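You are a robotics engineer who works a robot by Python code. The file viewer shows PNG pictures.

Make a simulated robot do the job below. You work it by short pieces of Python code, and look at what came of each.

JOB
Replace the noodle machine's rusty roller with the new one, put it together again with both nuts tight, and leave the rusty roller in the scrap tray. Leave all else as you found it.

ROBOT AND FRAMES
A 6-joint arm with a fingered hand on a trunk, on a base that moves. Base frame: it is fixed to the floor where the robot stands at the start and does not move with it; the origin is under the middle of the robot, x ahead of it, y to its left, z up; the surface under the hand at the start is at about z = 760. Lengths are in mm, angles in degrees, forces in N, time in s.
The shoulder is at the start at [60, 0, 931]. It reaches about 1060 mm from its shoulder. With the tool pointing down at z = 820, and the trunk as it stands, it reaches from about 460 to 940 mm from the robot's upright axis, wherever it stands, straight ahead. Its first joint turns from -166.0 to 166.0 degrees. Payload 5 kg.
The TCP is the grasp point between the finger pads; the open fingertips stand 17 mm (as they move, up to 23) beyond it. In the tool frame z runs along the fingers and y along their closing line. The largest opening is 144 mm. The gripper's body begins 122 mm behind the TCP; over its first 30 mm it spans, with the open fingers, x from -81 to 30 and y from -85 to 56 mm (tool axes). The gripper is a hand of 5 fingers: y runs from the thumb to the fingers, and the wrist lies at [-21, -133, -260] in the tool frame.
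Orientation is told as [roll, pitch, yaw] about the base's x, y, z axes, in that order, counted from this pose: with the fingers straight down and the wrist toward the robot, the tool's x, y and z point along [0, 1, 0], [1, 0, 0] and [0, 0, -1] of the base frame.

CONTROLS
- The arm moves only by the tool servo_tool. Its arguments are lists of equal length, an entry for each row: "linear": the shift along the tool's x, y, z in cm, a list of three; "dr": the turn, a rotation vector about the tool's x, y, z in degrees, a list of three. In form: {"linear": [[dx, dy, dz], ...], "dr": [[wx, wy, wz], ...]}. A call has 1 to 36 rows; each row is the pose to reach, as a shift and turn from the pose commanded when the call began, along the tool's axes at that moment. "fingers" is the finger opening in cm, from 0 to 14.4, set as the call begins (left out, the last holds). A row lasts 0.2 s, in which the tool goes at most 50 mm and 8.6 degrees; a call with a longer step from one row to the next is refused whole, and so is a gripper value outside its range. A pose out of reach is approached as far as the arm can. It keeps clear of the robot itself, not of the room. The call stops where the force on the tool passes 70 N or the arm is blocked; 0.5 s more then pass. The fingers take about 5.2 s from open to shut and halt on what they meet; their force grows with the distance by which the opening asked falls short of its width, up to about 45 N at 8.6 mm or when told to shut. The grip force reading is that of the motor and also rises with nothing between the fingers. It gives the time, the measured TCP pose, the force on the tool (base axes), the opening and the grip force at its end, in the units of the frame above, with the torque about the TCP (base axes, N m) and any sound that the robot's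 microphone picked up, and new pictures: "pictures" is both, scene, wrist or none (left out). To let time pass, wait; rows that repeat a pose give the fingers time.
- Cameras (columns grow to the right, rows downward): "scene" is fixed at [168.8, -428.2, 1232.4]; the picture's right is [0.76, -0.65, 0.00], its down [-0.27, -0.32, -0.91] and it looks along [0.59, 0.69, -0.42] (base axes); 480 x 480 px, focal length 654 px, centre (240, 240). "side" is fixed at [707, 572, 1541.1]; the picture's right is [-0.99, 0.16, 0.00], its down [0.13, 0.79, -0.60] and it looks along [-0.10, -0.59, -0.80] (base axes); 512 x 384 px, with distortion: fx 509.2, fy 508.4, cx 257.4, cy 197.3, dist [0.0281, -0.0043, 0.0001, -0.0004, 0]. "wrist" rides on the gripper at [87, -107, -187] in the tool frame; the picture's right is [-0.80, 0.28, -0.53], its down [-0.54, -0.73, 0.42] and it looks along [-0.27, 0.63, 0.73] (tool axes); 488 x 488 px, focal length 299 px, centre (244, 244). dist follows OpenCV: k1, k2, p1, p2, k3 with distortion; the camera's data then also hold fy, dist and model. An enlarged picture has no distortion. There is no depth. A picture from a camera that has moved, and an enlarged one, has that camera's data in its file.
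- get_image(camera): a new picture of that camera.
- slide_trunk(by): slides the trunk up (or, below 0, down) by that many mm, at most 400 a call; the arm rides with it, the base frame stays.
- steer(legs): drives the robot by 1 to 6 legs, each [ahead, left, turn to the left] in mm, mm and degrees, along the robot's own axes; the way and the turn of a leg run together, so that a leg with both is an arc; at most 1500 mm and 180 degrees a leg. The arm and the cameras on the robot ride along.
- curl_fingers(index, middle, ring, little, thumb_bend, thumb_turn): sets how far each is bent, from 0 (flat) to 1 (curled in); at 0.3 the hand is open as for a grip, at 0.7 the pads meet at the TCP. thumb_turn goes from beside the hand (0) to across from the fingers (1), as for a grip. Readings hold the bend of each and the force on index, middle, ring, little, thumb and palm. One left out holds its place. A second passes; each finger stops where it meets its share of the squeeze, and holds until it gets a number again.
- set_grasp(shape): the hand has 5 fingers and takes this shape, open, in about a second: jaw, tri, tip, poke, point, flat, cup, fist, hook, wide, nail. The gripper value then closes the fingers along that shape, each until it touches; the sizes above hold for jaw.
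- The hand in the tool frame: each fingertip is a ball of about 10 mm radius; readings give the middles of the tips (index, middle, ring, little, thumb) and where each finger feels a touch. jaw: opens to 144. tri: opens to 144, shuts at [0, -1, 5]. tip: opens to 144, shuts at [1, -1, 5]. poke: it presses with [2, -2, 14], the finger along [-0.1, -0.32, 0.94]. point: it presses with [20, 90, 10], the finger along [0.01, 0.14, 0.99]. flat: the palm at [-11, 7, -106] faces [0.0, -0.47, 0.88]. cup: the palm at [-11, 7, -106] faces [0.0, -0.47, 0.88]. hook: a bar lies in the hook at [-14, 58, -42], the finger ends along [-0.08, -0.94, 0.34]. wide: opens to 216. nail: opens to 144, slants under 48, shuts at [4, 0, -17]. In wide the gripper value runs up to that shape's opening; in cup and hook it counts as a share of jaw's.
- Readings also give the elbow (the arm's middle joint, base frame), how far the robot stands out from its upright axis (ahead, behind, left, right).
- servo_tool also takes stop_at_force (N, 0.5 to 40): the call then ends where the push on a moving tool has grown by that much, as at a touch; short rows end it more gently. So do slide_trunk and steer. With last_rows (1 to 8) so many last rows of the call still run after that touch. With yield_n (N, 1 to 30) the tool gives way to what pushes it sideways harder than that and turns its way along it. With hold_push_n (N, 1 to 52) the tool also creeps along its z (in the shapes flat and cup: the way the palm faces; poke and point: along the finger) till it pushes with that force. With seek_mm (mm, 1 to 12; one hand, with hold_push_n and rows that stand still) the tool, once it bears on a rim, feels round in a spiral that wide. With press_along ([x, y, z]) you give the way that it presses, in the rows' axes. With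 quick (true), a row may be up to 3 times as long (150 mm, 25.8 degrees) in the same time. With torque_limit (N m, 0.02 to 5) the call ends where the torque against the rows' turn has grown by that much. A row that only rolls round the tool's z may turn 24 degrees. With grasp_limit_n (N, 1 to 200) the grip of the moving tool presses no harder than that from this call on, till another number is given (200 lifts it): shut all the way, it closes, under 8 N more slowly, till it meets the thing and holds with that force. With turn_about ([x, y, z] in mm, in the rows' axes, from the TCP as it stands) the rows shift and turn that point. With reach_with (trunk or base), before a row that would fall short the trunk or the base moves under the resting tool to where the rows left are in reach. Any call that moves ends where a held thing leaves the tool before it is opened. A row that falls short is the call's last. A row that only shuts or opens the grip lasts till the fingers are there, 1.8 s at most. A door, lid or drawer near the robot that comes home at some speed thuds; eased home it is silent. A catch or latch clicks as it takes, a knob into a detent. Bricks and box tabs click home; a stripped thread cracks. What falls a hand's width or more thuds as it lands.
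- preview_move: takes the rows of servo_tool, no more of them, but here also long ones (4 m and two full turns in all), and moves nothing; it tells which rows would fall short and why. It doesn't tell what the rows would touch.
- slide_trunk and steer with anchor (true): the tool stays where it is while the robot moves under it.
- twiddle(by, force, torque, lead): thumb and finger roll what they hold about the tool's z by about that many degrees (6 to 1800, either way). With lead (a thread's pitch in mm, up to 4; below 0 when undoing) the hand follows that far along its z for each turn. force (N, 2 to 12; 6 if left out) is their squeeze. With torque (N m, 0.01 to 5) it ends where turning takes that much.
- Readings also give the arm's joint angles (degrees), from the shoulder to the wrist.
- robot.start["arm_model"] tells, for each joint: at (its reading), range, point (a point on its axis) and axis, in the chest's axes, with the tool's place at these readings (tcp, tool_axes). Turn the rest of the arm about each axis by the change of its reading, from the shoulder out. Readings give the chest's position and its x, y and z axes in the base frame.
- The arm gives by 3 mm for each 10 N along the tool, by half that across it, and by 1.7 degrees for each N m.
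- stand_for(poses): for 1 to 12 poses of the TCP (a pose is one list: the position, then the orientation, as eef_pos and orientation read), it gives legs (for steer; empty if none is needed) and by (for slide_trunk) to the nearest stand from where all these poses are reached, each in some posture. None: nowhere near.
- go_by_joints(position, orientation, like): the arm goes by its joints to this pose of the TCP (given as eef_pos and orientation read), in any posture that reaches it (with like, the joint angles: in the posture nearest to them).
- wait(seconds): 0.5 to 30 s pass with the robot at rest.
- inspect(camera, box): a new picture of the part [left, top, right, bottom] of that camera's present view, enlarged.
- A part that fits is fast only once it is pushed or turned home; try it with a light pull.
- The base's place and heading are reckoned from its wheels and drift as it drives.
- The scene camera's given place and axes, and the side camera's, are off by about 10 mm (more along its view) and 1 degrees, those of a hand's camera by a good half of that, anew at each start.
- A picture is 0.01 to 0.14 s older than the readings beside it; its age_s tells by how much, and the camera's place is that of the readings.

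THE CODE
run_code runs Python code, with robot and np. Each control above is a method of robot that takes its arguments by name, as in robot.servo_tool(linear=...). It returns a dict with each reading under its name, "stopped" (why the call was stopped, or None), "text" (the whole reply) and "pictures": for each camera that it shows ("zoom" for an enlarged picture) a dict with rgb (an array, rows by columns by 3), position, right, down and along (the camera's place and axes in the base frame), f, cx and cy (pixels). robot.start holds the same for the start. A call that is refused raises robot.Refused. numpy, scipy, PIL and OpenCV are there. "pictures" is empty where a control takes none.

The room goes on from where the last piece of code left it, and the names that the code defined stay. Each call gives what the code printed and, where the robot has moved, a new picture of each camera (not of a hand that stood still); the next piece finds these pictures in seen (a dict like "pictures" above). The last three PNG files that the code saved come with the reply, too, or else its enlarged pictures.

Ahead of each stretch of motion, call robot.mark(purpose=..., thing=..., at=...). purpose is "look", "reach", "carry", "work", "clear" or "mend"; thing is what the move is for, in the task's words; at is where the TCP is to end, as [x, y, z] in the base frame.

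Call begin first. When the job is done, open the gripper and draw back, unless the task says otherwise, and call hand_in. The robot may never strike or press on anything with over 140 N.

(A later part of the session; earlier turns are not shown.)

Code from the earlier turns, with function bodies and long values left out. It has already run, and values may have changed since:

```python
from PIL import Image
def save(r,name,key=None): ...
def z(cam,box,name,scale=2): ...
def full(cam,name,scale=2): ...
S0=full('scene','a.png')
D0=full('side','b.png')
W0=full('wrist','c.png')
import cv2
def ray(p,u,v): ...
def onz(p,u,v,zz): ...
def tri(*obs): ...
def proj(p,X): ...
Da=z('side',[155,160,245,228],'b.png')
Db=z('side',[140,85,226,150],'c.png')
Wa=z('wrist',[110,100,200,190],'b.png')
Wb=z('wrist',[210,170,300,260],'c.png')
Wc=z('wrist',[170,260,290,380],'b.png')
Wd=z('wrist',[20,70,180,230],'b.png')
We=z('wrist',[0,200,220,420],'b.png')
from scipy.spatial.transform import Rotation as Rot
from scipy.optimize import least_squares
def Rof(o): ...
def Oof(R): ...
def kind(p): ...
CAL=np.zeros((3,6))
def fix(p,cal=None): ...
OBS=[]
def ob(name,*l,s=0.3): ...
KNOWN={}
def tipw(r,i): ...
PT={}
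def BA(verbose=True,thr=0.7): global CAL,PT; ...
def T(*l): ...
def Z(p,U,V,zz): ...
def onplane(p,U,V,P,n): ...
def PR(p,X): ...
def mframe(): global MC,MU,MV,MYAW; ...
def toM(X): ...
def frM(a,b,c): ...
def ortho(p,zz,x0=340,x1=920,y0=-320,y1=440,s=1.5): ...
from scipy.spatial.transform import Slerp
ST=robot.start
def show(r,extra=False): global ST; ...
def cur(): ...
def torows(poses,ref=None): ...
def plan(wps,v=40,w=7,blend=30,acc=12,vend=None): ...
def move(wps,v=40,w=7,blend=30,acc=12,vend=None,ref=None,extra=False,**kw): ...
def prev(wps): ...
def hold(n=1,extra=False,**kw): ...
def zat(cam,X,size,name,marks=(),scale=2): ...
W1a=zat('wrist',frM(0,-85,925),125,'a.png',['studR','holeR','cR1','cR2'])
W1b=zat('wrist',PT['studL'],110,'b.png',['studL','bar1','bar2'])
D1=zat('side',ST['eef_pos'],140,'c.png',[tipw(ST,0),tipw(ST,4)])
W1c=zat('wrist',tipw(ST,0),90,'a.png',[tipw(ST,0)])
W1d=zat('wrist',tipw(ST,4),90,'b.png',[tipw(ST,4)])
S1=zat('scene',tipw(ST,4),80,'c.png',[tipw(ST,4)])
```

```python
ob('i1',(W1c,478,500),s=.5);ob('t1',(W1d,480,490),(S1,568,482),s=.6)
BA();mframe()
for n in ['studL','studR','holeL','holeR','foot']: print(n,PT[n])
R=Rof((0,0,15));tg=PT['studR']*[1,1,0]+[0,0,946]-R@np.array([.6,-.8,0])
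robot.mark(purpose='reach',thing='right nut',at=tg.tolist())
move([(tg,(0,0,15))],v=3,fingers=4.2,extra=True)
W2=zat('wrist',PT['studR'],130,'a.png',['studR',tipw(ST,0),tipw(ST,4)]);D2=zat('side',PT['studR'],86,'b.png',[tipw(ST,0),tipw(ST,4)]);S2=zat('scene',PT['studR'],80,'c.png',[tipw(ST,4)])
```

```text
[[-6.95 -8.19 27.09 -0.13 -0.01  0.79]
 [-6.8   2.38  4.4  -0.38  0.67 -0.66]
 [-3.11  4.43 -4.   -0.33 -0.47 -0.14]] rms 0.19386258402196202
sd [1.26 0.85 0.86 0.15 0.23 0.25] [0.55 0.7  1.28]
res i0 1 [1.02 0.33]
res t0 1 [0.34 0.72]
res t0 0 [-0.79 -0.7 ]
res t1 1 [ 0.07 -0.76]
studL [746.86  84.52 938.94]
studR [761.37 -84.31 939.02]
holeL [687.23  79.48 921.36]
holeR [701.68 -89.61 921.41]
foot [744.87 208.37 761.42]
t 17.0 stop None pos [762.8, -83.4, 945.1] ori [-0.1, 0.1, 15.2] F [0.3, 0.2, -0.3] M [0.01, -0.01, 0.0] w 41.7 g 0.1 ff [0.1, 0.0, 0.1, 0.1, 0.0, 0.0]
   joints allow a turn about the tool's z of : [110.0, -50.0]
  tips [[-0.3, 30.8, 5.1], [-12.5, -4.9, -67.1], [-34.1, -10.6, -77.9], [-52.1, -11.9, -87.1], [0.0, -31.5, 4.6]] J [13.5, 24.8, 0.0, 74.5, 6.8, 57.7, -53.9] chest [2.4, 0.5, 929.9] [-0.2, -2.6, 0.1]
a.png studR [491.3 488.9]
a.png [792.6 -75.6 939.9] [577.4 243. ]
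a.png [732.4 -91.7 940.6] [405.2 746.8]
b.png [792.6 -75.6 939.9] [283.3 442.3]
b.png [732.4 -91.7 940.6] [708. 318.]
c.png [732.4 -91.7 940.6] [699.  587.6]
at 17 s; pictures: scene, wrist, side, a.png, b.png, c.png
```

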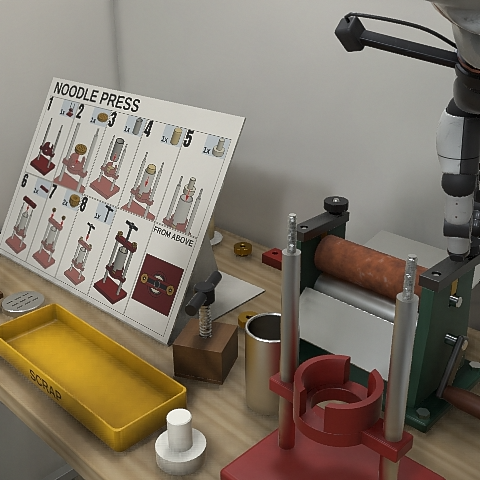

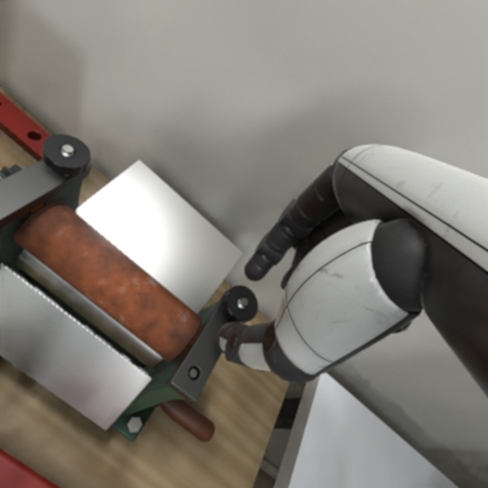

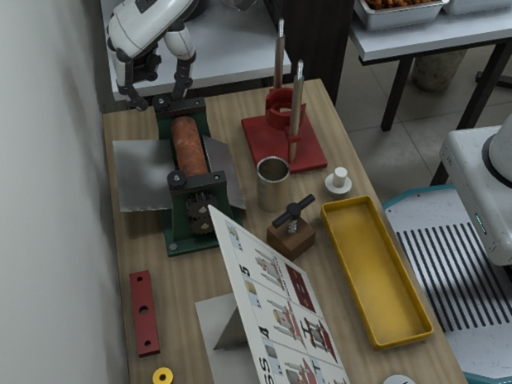

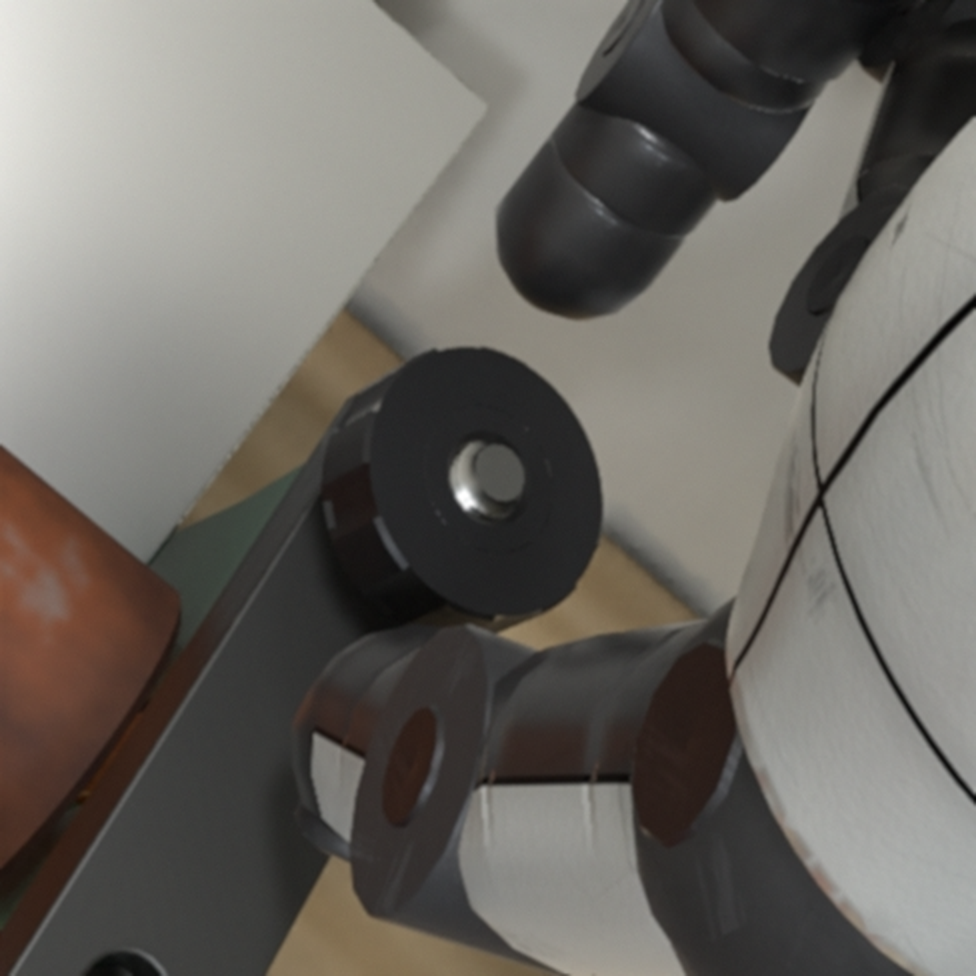

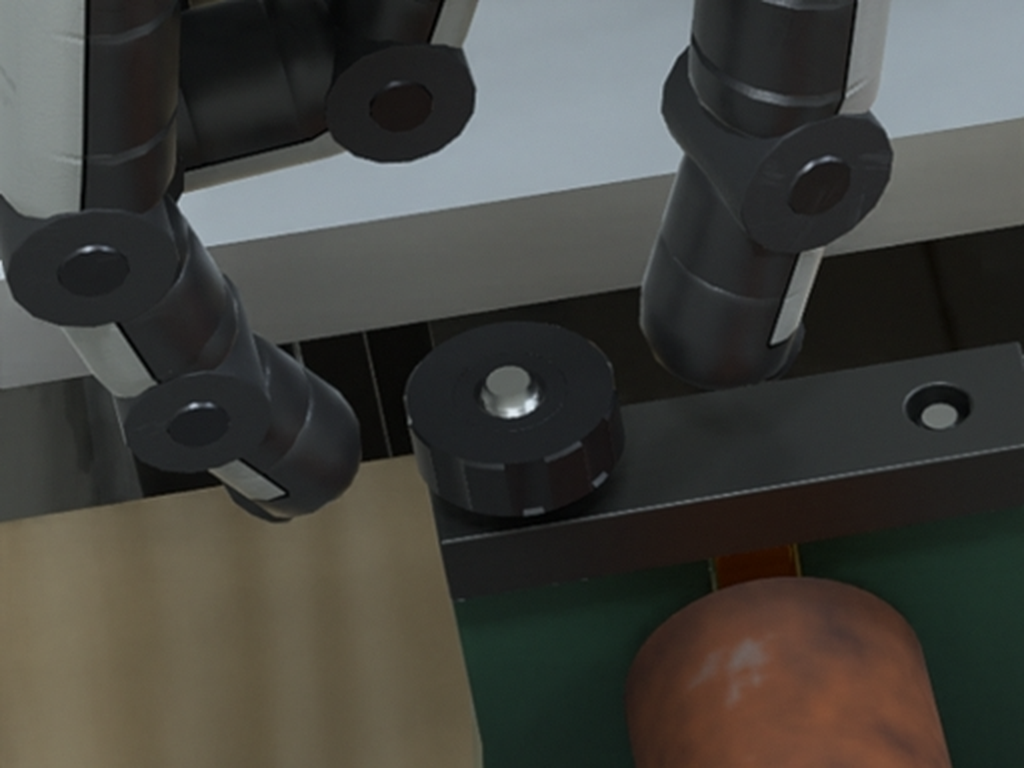

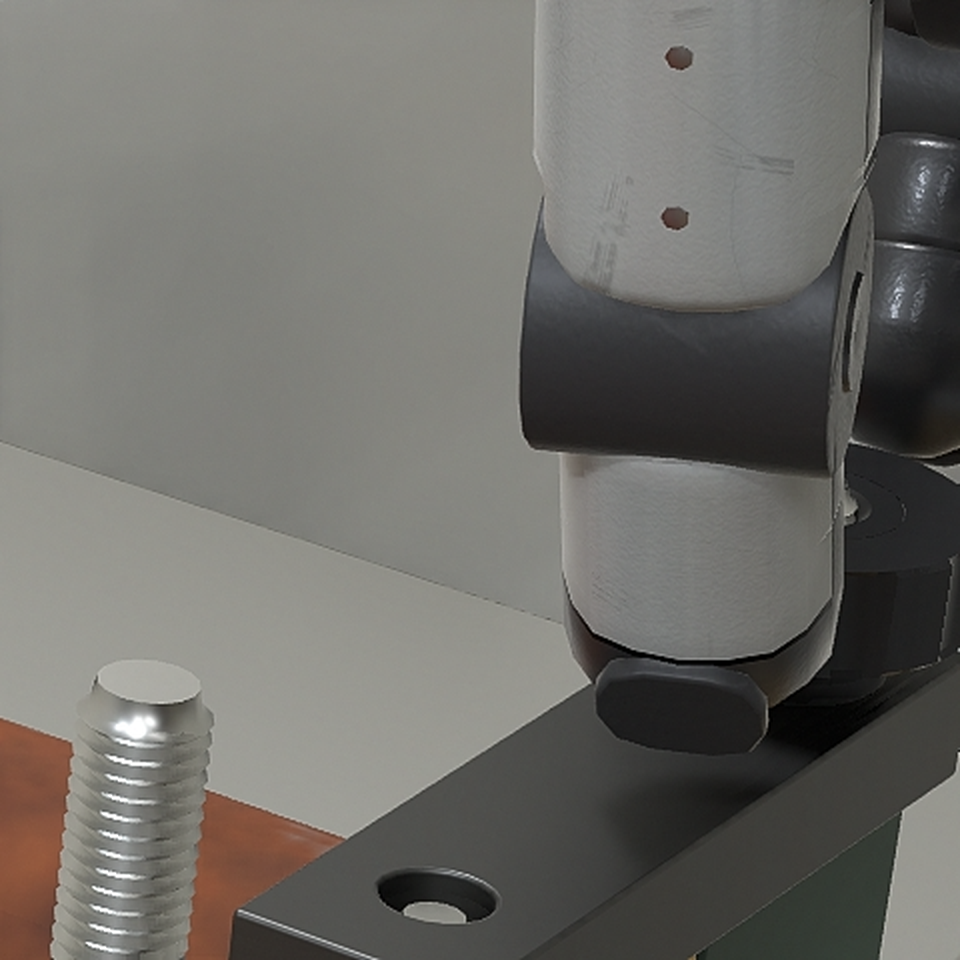

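```python
st0={k:robot.start[k] for k in ('eef_pos','orientation','fingertips')}
for p in (W0,Wa,Wb,Wc,Wd,We): p['st']=st0
def skey(st): return tuple(np.round(st['eef_pos'],1))
TOOLPT={}  # name -> (station, xyz in tool, sigma)
for i,n in enumerate(['i0','m0','r0','l0','t0']): TOOLPT[n]=(st0,np.array(st0['fingertips'][i]),.6)
for i,n in ((0,'i1'),(1,'m1'),(4,'t1')): TOOLPT[n]=(W1a['st'],np.array(W1a['st']['fingertips'][i]),.5)
KNOWN={}
def tipob(i,*l,s=.4):
    st=l[0][0]['st'];n='tip%d_%s'%(i,skey(st));TOOLPT[n]=(st,np.array(st['fingertips'][i]),.4);ob(n,*l,s=s)
tipob(0,(W2,582,233),(D2,291,446));tipob(4,(W2,404,742),(D2,718,314),(S2,701,590))
ob('studR',(W2,499,473))
SERR={}
def BA(verbose=True,thr=0.7):
    global CAL,PT,SERR
    names=sorted({o[0] for o in OBS if o[0] in KNOWN or o[0] in TOOLPT or sum(q[0]==o[0] for q in OBS)>1})
    obs=[o for o in OBS if o[0] in names]
    sts={}
    for o in obs:
        if kind(o[1])==2: sts[skey(o[1]['st'])]=o[1]['st']
    for n,t in TOOLPT.items(): sts[skey(t[0])]=t[0]
    sk=list(sts);ns=len(sk)
    tn=[n for n in names if n in TOOLPT];tj=np.array([names.index(n) for n in tn]);ts=np.array([sk.index(skey(TOOLPT[n][0])) for n in tn])
    tr=np.array([Rof(TOOLPT[n][0]['orientation'])@TOOLPT[n][1] for n in tn]);tp=np.array([TOOLPT[n][0]['eef_pos'] for n in tn]);tsg=np.array([TOOLPT[n][2] for n in tn])
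    X0=[PT[n] if n in PT else (tr+tp)[tn.index(n)] if n in tn else KNOWN[n][0] if n in KNOWN else tri(*[(fix(o[1]),o[2],o[3]) for o in obs if o[0]==n])[0] for n in names]
    ki=np.array([kind(o[1]) for o in obs]);ni=np.array([names.index(o[0]) for o in obs])
    si=np.array([sk.index(skey(o[1]['st'])) if k==2 else ns for o,k in zip(obs,ki)]);C=np.array([o[1]['st']['eef_pos'] if k==2 else [0,0,0] for o,k in zip(obs,ki)],float)
    M=np.array([np.array([o[1]['right'],o[1]['down'],o[1]['along']]).T for o in obs]);P=np.array([o[1]['position'] for o in obs])
    dc=np.array([M[j].T@ray(o[1],o[2],o[3])[1] for j,o in enumerate(obs)]);dc=dc[:,:2]/dc[:,2:]
    sg=np.array([o[4] for o in obs])
    sig=np.array([[10,10,20,1,1,1],[10,10,20,1,1,1],[5,5,8,.6,.6,.6]]);ssig=np.array([.7,.7,.7,.1,.1,.1])
    def un(x): return x[:18].reshape(3,6),np.vstack([x[18:18+6*ns].reshape(-1,6),np.zeros(6)]),x[18+6*ns:].reshape(-1,3)
    def err(x):
        cal,se,X=un(x)
        Rc=Rot.from_rotvec(np.radians(cal[:,3:])).as_matrix()
        Y=X[ni]-se[si,:3];Y=Y-np.cross(np.radians(se[si,3:]),Y-C)
        l=np.einsum('nji,nj->ni',M,Y-P)-cal[ki,:3]
        l=np.einsum('nji,nj->ni',Rc[ki],l)
        return l[:,:2]-dc*l[:,2:]
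    def res(x):
        cal,se,X=un(x)
        return np.concatenate([(err(x)/sg[:,None]).ravel(),x[:18]/sig.ravel(),(se[:-1]/ssig).ravel(),((X[tj]-tp-tr-se[ts,:3]-np.cross(np.radians(se[ts,3:]),tr))/tsg[:,None]).ravel()]+[(X[names.index(n)]-KNOWN[n][0])/KNOWN[n][1] for n in KNOWN if n in names]
          +[[(X[names.index(a)][2]-X[names.index(b)][2])/.15] for a,b in LEVEL])
    s=least_squares(res,np.concatenate([CAL.ravel(),np.ravel([SERR.get(k,np.zeros(6)) for k in sk]),np.ravel(X0)]),loss='soft_l1',f_scale=2)
    CAL,se,X=un(s.x);PT=dict(zip(names,X));SERR.update(dict(zip(sk,se)))
    e=err(s.x);mframe()
    if verbose:
        print(CAL,'rms',np.sqrt((e**2).mean()))
        for k in sk[-4:]: print(np.array(k),SERR[k])
        for o,ee in zip(obs,e):
            if np.linalg.norm(ee)>thr: print('res',o[0],kind(o[1]),ee)
        for n in ['studL','studR','holeL','holeR','foot']: print(n,PT[n])
LEVEL=[('studL','studR'),('holeL','holeR'),('bar1','bar3'),('ynut1','ynut2'),('blk1','blk3'),('blk2','blk4'),('cL1','holeL'),('cR1','holeR')]
def fix(p):
    if p.get('fixed'): return p
    k=kind(p);c=CAL[k]
    M=np.array([p['right'],p['down'],p['along']]).T
    q=dict(p);pos=p['position']+M@c[:3];M2=M@Rot.from_rotvec(np.radians(c[3:])).as_matrix()
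    if k==2 and 'st' in p and skey(p['st']) in SERR:
        e=SERR[skey(p['st'])];Re=Rot.from_rotvec(np.radians(e[3:])).as_matrix();C=np.array(p['st']['eef_pos'])
        pos=C+e[:3]+Re@(pos-C);M2=Re@M2
    q['position']=pos;q['right'],q['down'],q['along']=M2.T;q['fixed']=True
    return q
def true(st=None):
    st=st or ST;e=SERR.get(skey(st),np.zeros(6))
    return np.array(st['eef_pos'])+e[:3],Rot.from_rotvec(np.radians(e[3:])).as_matrix()@Rof(st['orientation'])
BA()
p,R=true();print('stud in tool',R.T@(PT['studR']-p))
```

```text
[[-7.3  -5.61 27.4   0.08  0.03  0.69]
 [-5.3   1.96  3.99 -0.43  0.53 -0.53]
 [-3.26  5.87 -4.02 -0.09 -0.43 -0.01]] rms 0.3262626065965302
[ 534.7  -64.1 1006.9] [ 0.3   0.21 -0.21 -0.04  0.   -0.  ]
[761.3 -85.6 985.7] [ 0.4   0.03  0.35  0.06 -0.03  0.02]
[762.8 -83.4 945.1] [-0.8  -0.29 -0.13 -0.01  0.02  0.02]
res i0 1 [1.23 0.47]
res t0 1 [0.95 1.26]
res t0 0 [-1.98 -1.83]
res t1 1 [ 0.07 -0.98]
res m1 1 [-0.11  1.14]
studL [747.28  84.66 939.31]
studR [761.73 -84.25 939.31]
holeL [687.73  79.66 921.36]
holeR [702.06 -89.57 921.36]
foot [745.88 208.78 762.06]
stud in tool [-0.46 -0.4   5.66]
at 17 s; pictures: none, as the robot has not moved
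```

```python
def rel(d,n=2,ori=None,**kw):
    p,R=cur();d=np.array(d,float);extra=kw.pop('extra',False)
    w=np.zeros(3) if ori is None else R.T@np.array(ori,float)
    lin=[(R.T@d*(i+1)/n/10).tolist() for i in range(n)];dr=[(w*(i+1)/n).tolist() for i in range(n)]
    k=kw.pop('still',0)
    return show(robot.servo_tool(linear=lin+[lin[-1]]*k,dr=dr+[dr[-1]]*k,**kw),extra)
rel([0,-0.3,-7.0],n=3,fingers=3.6,extra=True)
robot.mark(purpose='work',thing='right nut',at=[762,-84,942])
r=show(robot.twiddle(by=-360,force=10,lead=-1.25),True);print(r['text'])
W3=zat('wrist',PT['studR'],130,'a.png',['studR']);D3=zat('side',PT['studR'],86,'b.png')
```

```text
t 18.2 stop None pos [762.2, -84.1, 940.3] ori [-0.1, 0.1, 15.2] F [-0.1, 0.2, 1.7] M [-0.02, 0.06, 0.0] w 33.2 g 0.0 ff [0.0, 0.0, 0.0, 0.1, 1.1, 0.0]
   touch : [None, None, None, None, [5.7, -34.9, 18.6]]
   joints allow a turn about the tool's z of : [120.0, -50.0]
  tips [[0.5, 29.4, 7.0], [-12.4, -4.8, -69.3], [-35.2, -10.3, -81.1], [-51.4, -11.1, -88.8], [-0.2, -29.2, 4.4]] J [13.5, 24.8, 0.0, 75.3, 7.4, 56.8, -54.2] chest [2.4, 0.5, 929.9] [-0.2, -2.6, 0.1]
t 88.1 stop None pos [761.2, -84.4, 940.8] ori [-1.0, -0.4, 15.1] F [0.2, 0.0, -0.1] M [0.01, 0.02, -0.02] w 76.6 g 0.0 ff [0.0, 0.0, 0.0, 0.0, 0.1, 0.0]
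   mean force : [-0.21, 0.61, -0.21]
   fingers rolled : -360.0
   strokes : 6
  tips [[-0.5, 48.5, 6.5], [-11.9, -4.9, -67.0], [-34.8, -9.9, -78.9], [-51.3, -12.4, -88.8], [-0.3, -49.9, 4.2]] J [13.3, 23.9, 0.0, 76.5, 7.3, 55.4, -53.7] chest [2.4, 0.5, 929.9] [-0.2, -2.6, 0.1]
time: 88.1
eef_pos: [761.2, -84.4, 940.8]
orientation: [-1.0, -0.4, 15.1]
wrist_force: [0.2, 0.0, -0.1]
mean force: [-0.21, 0.61, -0.21]
moment: [0.01, 0.02, -0.02]
width: 76.6
grip_force: 0.0
shape: tip
bend: [0.48, 0.93, 0.95, 0.96, 0.48, 1.0]
finger forces: [0.0, 0.0, 0.0, 0.0, 0.1, 0.0]
fingertips: [[-0.5, 48.5, 6.5], [-11.9, -4.9, -67.0], [-34.8, -9.9, -78.9], [-51.3, -12.4, -88.8], [-0.3, -49.9, 4.2]]
joint angles: [13.3, 23.9, 0.0, 76.5, 7.3, 55.4, -53.7]
elbow: [232.5, -42.3, 1238.9]
trunk travel left (down, up): [-340.0, 250.0]
robot x, y, heading: [-0.2, -2.6, 0.1]
stands out: [836.0, 319.0, 319.0, 319.0]
chest position: [2.4, 0.5, 929.9]
chest axes: [[1.0, 0.0002, -0.0014], [-0.0002, 1.0, -0.0001], [0.0014, 0.0001, 1.0]]
fingers rolled: -360.0
strokes: 6
a.png studR [486.  485.9]
at 88 s; pictures: scene, wrist, side, a.png, b.png
```

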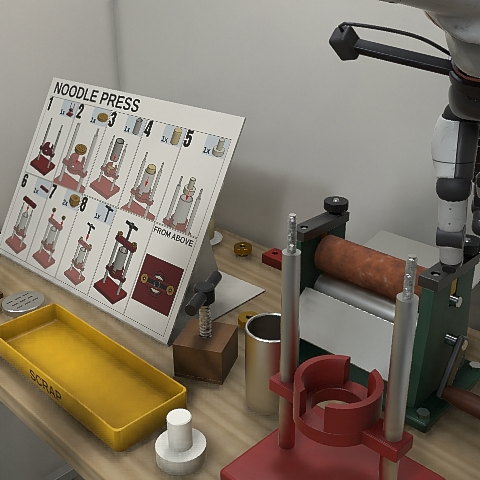

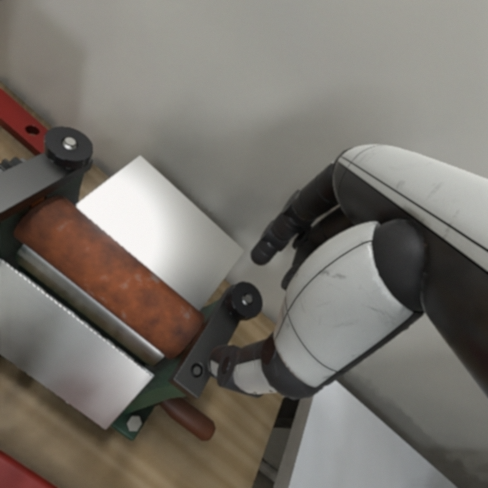

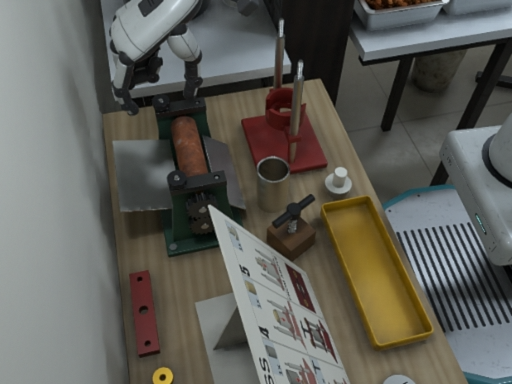

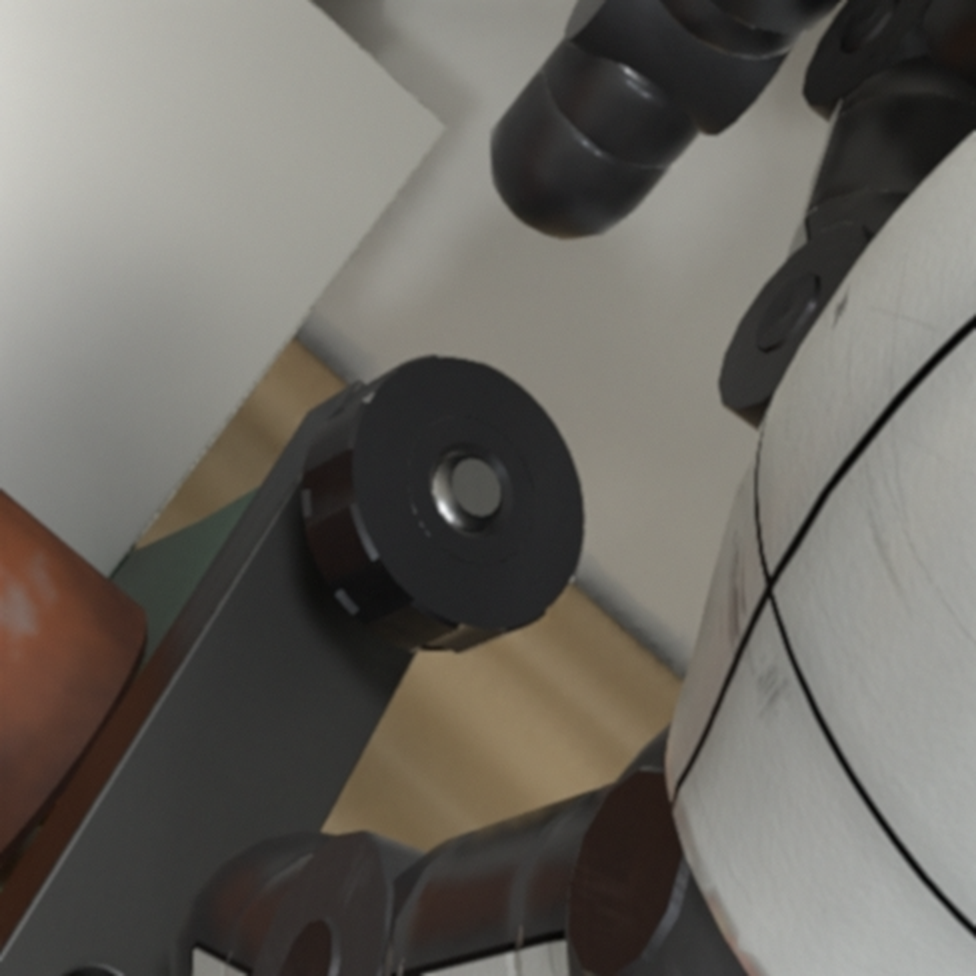

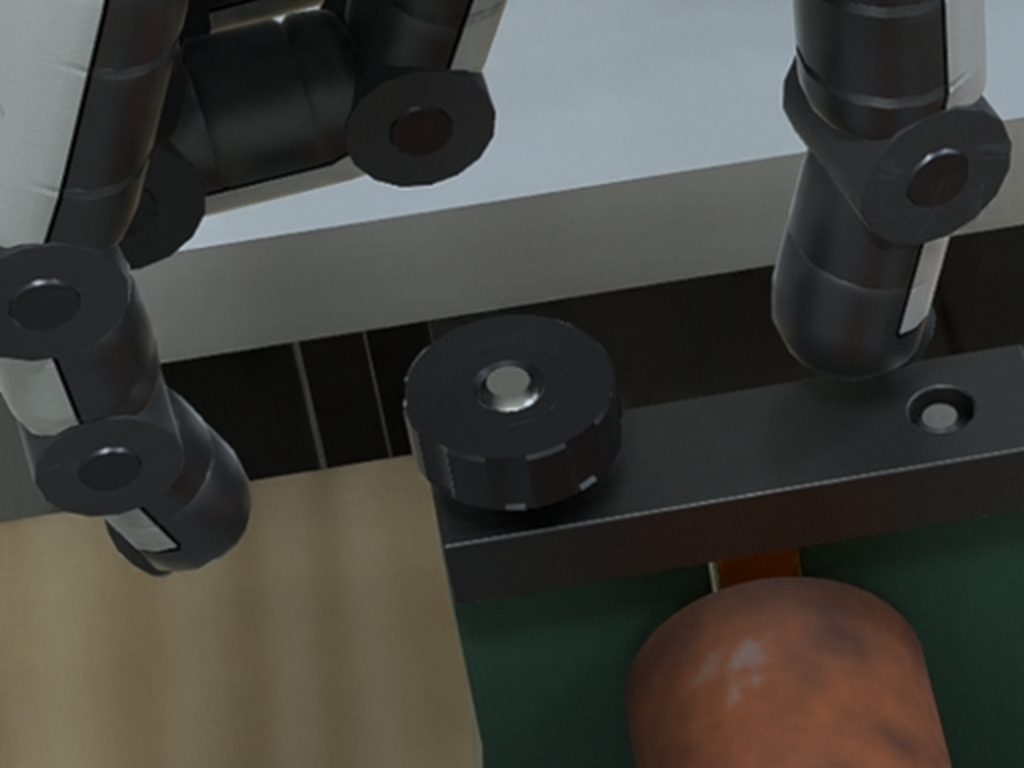

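```python
ob('studR',(W3,477,487));tipob(0,(W3,571,157),(D3,181,503));tipob(4,(D3,848,305))
BA()
p,R=true();print('stud in tool',R.T@(PT['studR']-p),Oof(R))
s=PT['studR']+[0,0,3]
prev([(s,(0,0,a)) for a in (-30,-60,-75,0,40,55,60,65,70)])
s=PT['studL']+[0,0,3]
prev([(s,(0,0,a)) for a in (0,-30,-60,-75,0,40,55,60,65,70,80,90)]);
```

```text
[[-6.78 -5.9  27.58  0.06  0.    0.7 ]
 [-5.32  1.99  4.49 -0.4   0.53 -0.57]
 [-2.82  5.91 -3.89 -0.11 -0.47 -0.03]] rms 0.33841836143456466
[ 534.7  -64.1 1006.9] [ 0.38  0.22 -0.2  -0.04  0.    0.01]
[761.3 -85.6 985.7] [ 0.26  0.13  0.3   0.06 -0.03  0.02]
[762.8 -83.4 945.1] [-0.96 -0.22 -0.13 -0.01  0.02  0.02]
[761.2 -84.4 940.8] [ 0.15 -0.18  0.04  0.   -0.01 -0.01]
res i0 1 [1.19 0.61]
res t0 1 [0.98 1.59]
res t0 0 [-2.14 -1.74]
res t1 1 [ 0.12 -0.86]
res m1 1 [-0.03  1.3 ]
studL [747.15  84.41 939.39]
studR [761.58 -84.37 939.39]
holeL [687.6   79.39 921.52]
holeR [701.99 -89.74 921.53]
foot [745.57 208.45 762.29]
stud in tool [0.17 0.27 1.45] [-1.   -0.41 15.09]
every row is in reach
fingertips at the last pose, as now bent (base frame): [[779.0, -37.0, 937.0], [771.0, -92.0, 1010.0], [791.0, -105.0, 1022.0], [806.0, -112.0, 1031.0], [745.0, -130.0, 939.0]]
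every row is in reach
fingertips at the last pose, as now bent (base frame): [[748.0, 134.0, 937.0], [760.0, 80.0, 1010.0], [783.0, 75.0, 1022.0], [799.0, 73.0, 1031.0], [748.0, 35.0, 939.0]]
at 88 s; pictures: scene, wrist, side
```

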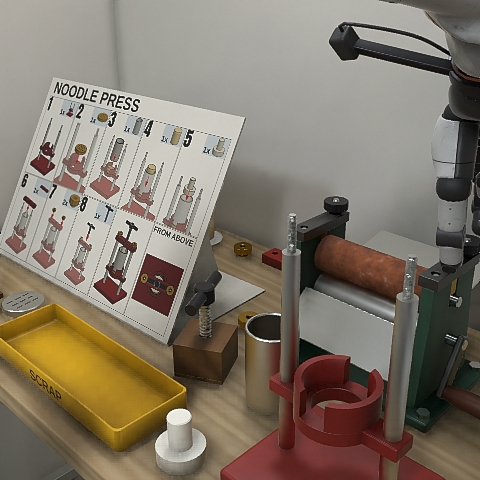

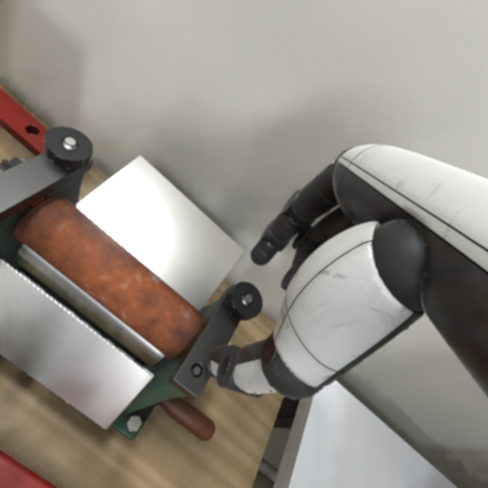

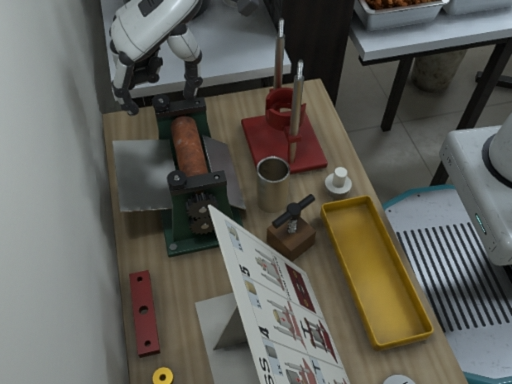

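```python
AM=robot.start['arm_model'];Jat=np.array(AM['at']);JP=np.array(AM['point']);JA=np.array(AM['axis']);JR=np.array(AM['range'])
act=[0,1,3,4,5,6]
def FK(q,chest=None):
    chest=np.array(ST['chest position'] if chest is None else chest)
    R=np.eye(3);t=np.zeros(3);pts=[]
    for i in range(7):
        pts.append(R@JP[i]+t+chest)
        if i==2: continue
        Ri=Rot.from_rotvec(JA[i]/np.linalg.norm(JA[i])*np.radians(q[i]-Jat[i])).as_matrix()
        t=t+R@(JP[i]-Ri@JP[i]);R=R@Ri
    return R@np.array(AM['tcp'])+t+chest,R@np.array(AM['tool_axes']).T,np.array(pts)
def IK(p,R,q0=None,chest=None):
    q=np.array(ST['joint angles'] if q0 is None else q0,float)
    def f(x):
        q[act]=x;pp,RR,_=FK(q,chest);return np.concatenate([pp-p,300*Rot.from_matrix(RR@R.T).as_rotvec()])
    s=least_squares(f,q[act].copy());q[act]=s.x
    return q.copy(),np.abs(s.fun).max()
print(FK(ST['joint angles'])[0],ST['eef_pos'])
for nm in ('studR','studL'):
  q=None
  for a in list(range(15,-76,-15))+list(range(-75,91,15)):
    q,e=IK(PT[nm]+[0,0,5],Rof((0,0,a)),q)
    print(nm,a,q[act].round(0),round(e,1),FK(q)[2][5].round(0))
```

```text
[762.19 -84.04 942.87] [761.2, -84.4, 940.8]
studR 15 [ 14.  24.  75.   7.  57. -54.] 0.0 [ 638. -140. 1205.]
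studR 0 [ 11.  21.  80.  -4.  50. -28.] 0.0 [ 628. -106. 1205.]
studR -15 [  7.  20.  81. -20.  49.  -1.] 0.0 [ 627.  -70. 1205.]
studR -30 [  4.  21.  80. -36.  55.  22.] 0.0 [ 635.  -36. 1205.]
studR -45 [  1.  24.  76. -48.  65.  39.] 0.0 [ 652.   -5. 1205.]
studR -60 [ -2.  28.  69. -58.  79.  49.] 0.0 [ 676.   20. 1205.]
studR -75 [ -3.  35.  60. -66.  95.  55.] 0.0 [ 707.   39. 1205.]
studR -75 [ -3.  35.  60. -66.  95.  55.] 0.0 [ 707.   39. 1205.]
studR -60 [ -2.  28.  69. -58.  79.  49.] 0.0 [ 676.   20. 1205.]
studR -45 [  1.  24.  76. -48.  65.  39.] 0.0 [ 652.   -5. 1205.]
studR -30 [  4.  21.  80. -36.  55.  22.] 0.0 [ 635.  -36. 1205.]
studR -15 [  7.  20.  81. -20.  49.  -1.] 0.0 [ 627.  -70. 1205.]
studR 0 [ 11.  21.  80.  -4.  50. -28.] 0.0 [ 628. -106. 1205.]
studR 15 [ 14.  24.  75.   7.  57. -54.] 0.0 [ 638. -140. 1205.]
studR 30 [ 16.  29.  68.  11.  69. -75.] 0.0 [ 657. -170. 1205.]
studR 45 [ 17.  36.  58.  10.  83. -94.] 0.0 [ 682. -194. 1205.]
studR 60 [  18.   44.   44.    5.  101. -111.] 0.0 [ 713. -211. 1204.]
studR 75 [  18.   63.   12.   -9.  130. -130.] 1.1 [ 745. -218. 1204.]
studR 90 [  17.   63.   12.  -16.  140. -149.] 17.2 [ 750. -211. 1199.]
studL 15 [ -3.  19.  83.  -2.  49. -31.] 0.0 [ 624.   29. 1205.]
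studL 0 [ -7.  18.  84. -18.  48.  -3.] 0.0 [ 614.   63. 1205.]
studL -15 [-10.  19.  84. -35.  53.  22.] 0.0 [ 613.   98. 1205.]
studL -30 [-13.  21.  80. -48.  64.  39.] 0.0 [ 621.  133. 1205.]
studL -45 [-16.  25.  74. -57.  77.  50.] 0.0 [ 638.  164. 1205.]
studL -60 [-17.  31.  65. -65.  92.  56.] 0.0 [ 662.  189. 1205.]
studL -75 [-18.  39.  54. -72. 110.  59.] 0.0 [ 692.  208. 1205.]
studL -75 [-18.  39.  54. -72. 110.  59.] 0.0 [ 692.  208. 1205.]
studL -60 [-17.  31.  65. -65.  92.  56.] 0.0 [ 662.  189. 1205.]
studL -45 [-16.  25.  74. -57.  77.  50.] 0.0 [ 638.  164. 1205.]
studL -30 [-13.  21.  80. -48.  64.  39.] 0.0 [ 621.  133. 1205.]
studL -15 [-10.  19.  84. -35.  53.  22.] 0.0 [ 613.   98. 1205.]
studL 0 [ -7.  18.  84. -18.  48.  -3.] 0.0 [ 614.   63. 1205.]
studL 15 [ -3.  19.  83.  -2.  49. -31.] 0.0 [ 624.   29. 1205.]
studL 30 [  0.  22.  79.   9.  57. -56.] 0.0 [ 642.   -1. 1205.]
studL 45 [  2.  27.  72.  12.  69. -77.] 0.0 [ 668.  -25. 1205.]
studL 60 [  4.  33.  62.  11.  83. -96.] 0.0 [ 699.  -42. 1205.]
studL 75 [   4.   41.   50.    6.  100. -113.] 0.0 [ 733.  -50. 1204.]
studL 90 [   4.   53.   29.   -5.  122. -131.] 0.0 [ 768.  -49. 1204.]
at 88 s; pictures: none, as the robot has not moved
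```

```python
CMD=true()
def run(poses,extra=False,**kw):
    """rows relative to the tracked commanded pose"""
    global CMD
    lin,dr=torows(poses,CMD)
    r=show(robot.servo_tool(linear=lin,dr=dr,**kw),extra)
    if r['stopped'] or any(k in kw for k in('yield_n','hold_push_n')): CMD=cur()
    else:
        CMD=(np.array(poses[-1][0],float),poses[-1][1]);print('   meas-cmd',(cur()[0]-CMD[0]).round(1))
    return r
def brushpose(c,R,who,ang,zz,press=1.0,half=30.5):
    # who=+1 index, -1 thumb ; ang = CCW-from-above angle from that finger's own side
    rr=(24.8 if who>0 else 25.3)-press;a=np.radians(ang)
    t=who*np.array([rr*np.sin(a),rr*np.cos(a)-(half-0.35*who),0])
    return (np.array([c[0],c[1],zz])+R@t,R)
def brush(c,R,who,n,z0,z1,sgn=1,th=55,na=8,nt=4,lead_in=4,press=1.0,end_center=True):
    poses=[];p=CMD[0];Rp=CMD[1]
    for k in range(n):
        za=z0+(z1-z0)*k/n;zb=z0+(z1-z0)*(k+1)/n
        s=brushpose(c,R,who,-sgn*th,za,press)[0];m=lead_in if k==0 else nt
        sl=Slerp([0,1],Rot.from_matrix([Rp,R]))
        for i in range(1,m+1):
            e=.5*i/m+.5*(.5-.5*np.cos(np.pi*i/m));poses.append((p+(s-p)*e,sl(e).as_matrix()))
        for i in range(1,na+1):
            e=.6*i/na+.4*(.5-.5*np.cos(np.pi*i/na));poses.append(brushpose(c,R,who,sgn*th*(2*e-1),za+(zb-za)*e,press))
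        p=poses[-1][0];Rp=R;who=-who
    return poses,who
def circ(c,r,n=60,ax=(0,0,1)):
    ax=np.array(ax,float);a=np.cross(ax,[.3,.5,.81]);a/=np.linalg.norm(a);b=np.cross(ax,a)
    return [np.array(c)+r*(np.cos(t)*a+np.sin(t)*b) for t in np.linspace(0,2*np.pi,n)]
def overlay(p,name,polys,col=(0,255,0)):
    im=cv2.resize(p['rgb'],None,fx=2,fy=2,interpolation=cv2.INTER_CUBIC)
    im=(255*(im/255.)**0.7).astype(np.uint8);q=fix(p)
    for P in polys:
        uv=np.array([proj(q,X)*2-0.5 for X in P]);cv2.polylines(im,[np.round(uv*16).astype(np.int32)],False,col,1,cv2.LINE_AA,4)
    Image.fromarray(im).save(name)
R15=Rof((0,0,15))
robot.mark(purpose='work',thing='right nut',at=[762,-84,942])
poses,who=brush(PT['studR'],R15,1,2,941.5,941.7,lead_in=7)
run(poses,fingers=4.0,stop_at_force=15,extra=True)
D4=zat('side',PT['studR'],86,'a.png',[PT['studR']*[1,1,0]+[0,0,zz] for zz in (937,940,943)]);W4=zat('wrist',PT['studR'],130,'b.png',['studR'])
```

```text
t 95.1 stop None pos [782.7, -99.5, 943.1] ori [0.2, -0.1, 15.1] F [-0.5, -0.3, -0.3] M [-0.01, 0.03, -0.01] w 41.4 g 0.0 ff [0.0, 0.0, 0.0, 0.1, 0.3, 0.0]
   joints allow a turn about the tool's z of : [110.0, -40.0]
  tips [[0.0, 30.6, 6.3], [-11.9, -4.9, -67.0], [-34.8, -9.9, -78.9], [-51.6, -12.5, -88.3], [-0.2, -31.7, 3.6]] J [14.5, 29.1, 0.0, 68.8, 6.7, 59.7, -55.0] chest [2.4, 0.4, 929.9] [-0.2, -2.6, 0.1]
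   meas-cmd [-0.4 -0.3  1.4]
a.png [761.6 -84.4 937. ] [509.6 395.3]
a.png [761.6 -84.4 940. ] [506.7 379.5]
a.png [761.6 -84.4 943. ] [503.7 363.5]
b.png studR [488.  485.3]
at 95 s; pictures: scene, wrist, side, a.png, b.png
```

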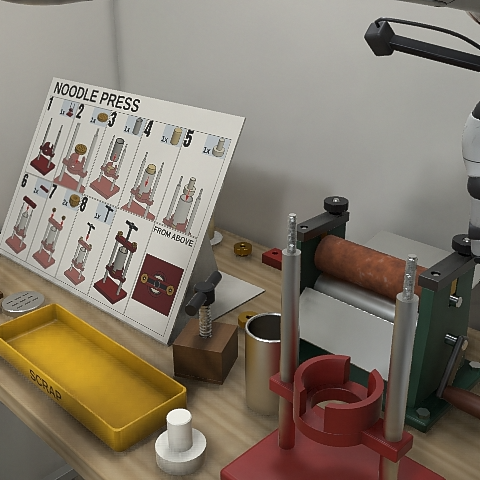

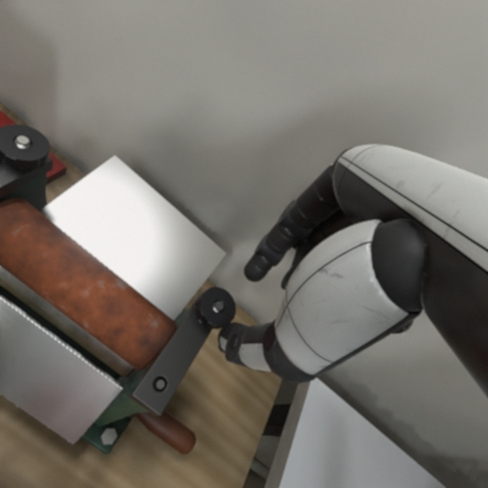

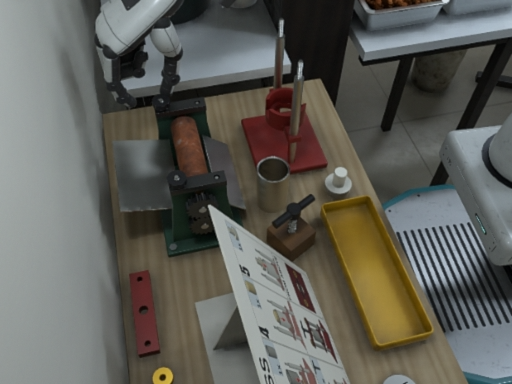

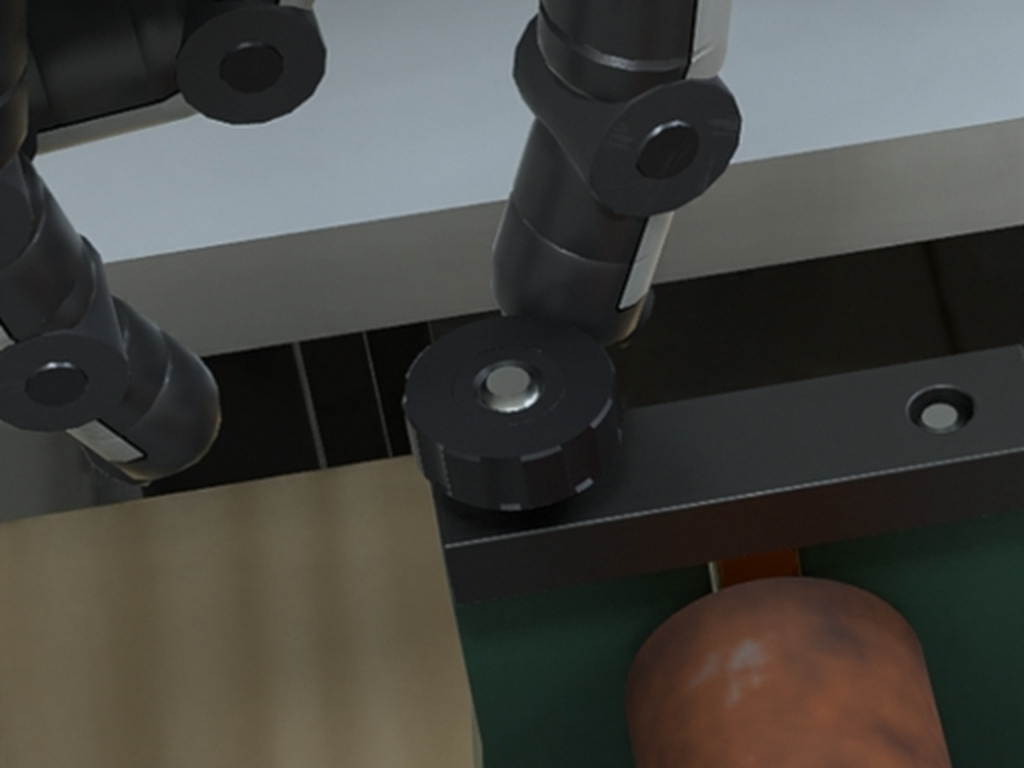

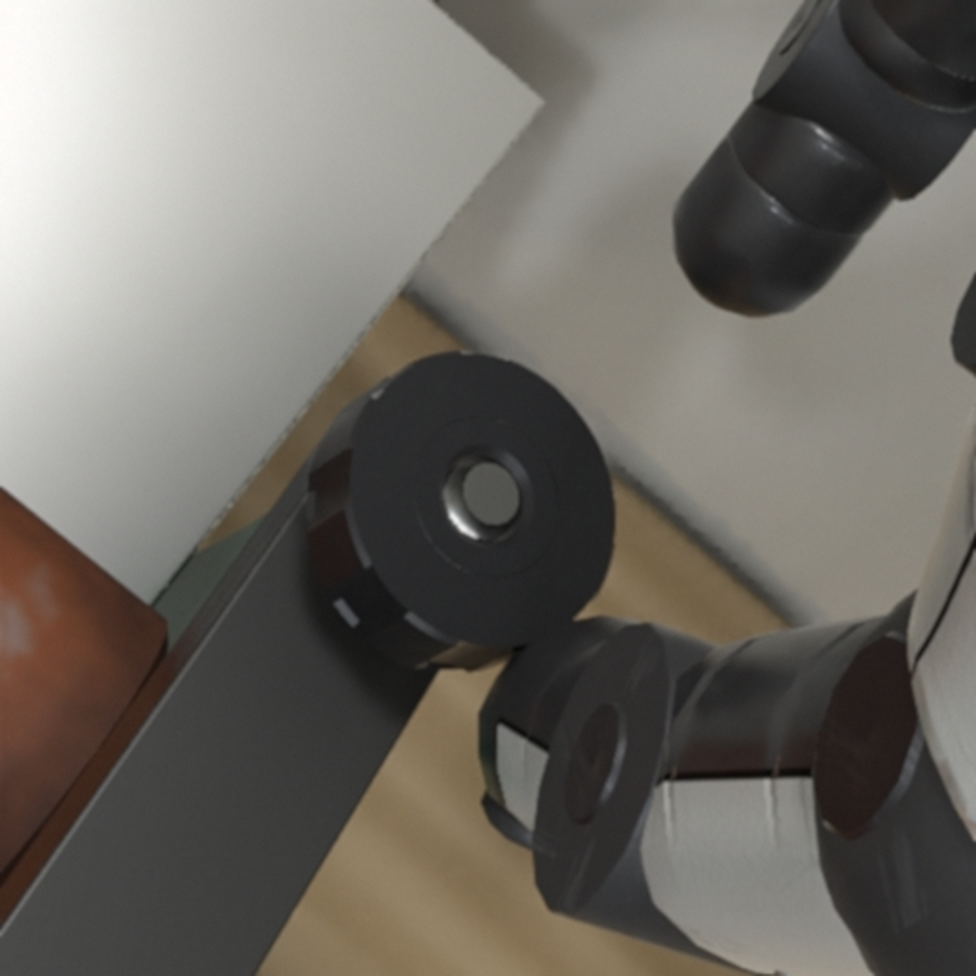

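```python
def brushpose(c,R,who,ang,zz,press=1.0):
    tip=TIPS[0] if who>0 else TIPS[1]
    rr=(24.8 if who>0 else 25.3)-press;a=np.radians(ang)
    t=who*np.array([rr*np.sin(a),rr*np.cos(a),0])-np.array([tip[0],tip[1],0])
    return (np.array([c[0],c[1],zz])+R@t,R)
TIPS=[ST['fingertips'][0],ST['fingertips'][4]]
CMD=(CMD[0]+[0,0,1.2],CMD[1])
poses,who=brush(PT['studR'],R15,who,2,941.0,941.2,lead_in=4,press=3.0)
run(poses,stop_at_force=20,extra=True)
D4=zat('side',PT['studR'],86,'a.png');W4=zat('wrist',PT['studR'],130,'b.png',['studR'])
```

```text
t 102.1 stop None pos [784.9, -97.3, 940.1] ori [0.1, -0.1, 15.1] F [-1.2, -3.6, -0.3] M [-0.05, 0.0, 0.05] w 40.7 g 0.0 ff [0.1, 0.1, 0.0, 0.0, 2.7, 0.1]
   touch : [None, None, None, None, [6.8, -27.2, 4.3]]
   joints allow a turn about the tool's z of : [110.0, -40.0]
  tips [[-0.1, 30.2, 4.3], [-11.9, -4.9, -67.0], [-34.8, -9.9, -78.9], [-51.6, -12.5, -88.3], [-1.9, -30.1, 3.8]] J [14.3, 29.2, 0.0, 68.9, 6.8, 59.2, -54.9] chest [2.4, 0.2, 929.9] [-0.2, -2.6, 0.1]
   meas-cmd [ 0.4 -0.4 -1.1]
b.png studR [486.5 488.9]
at 102 s; pictures: scene, wrist, side, a.png, b.png
```

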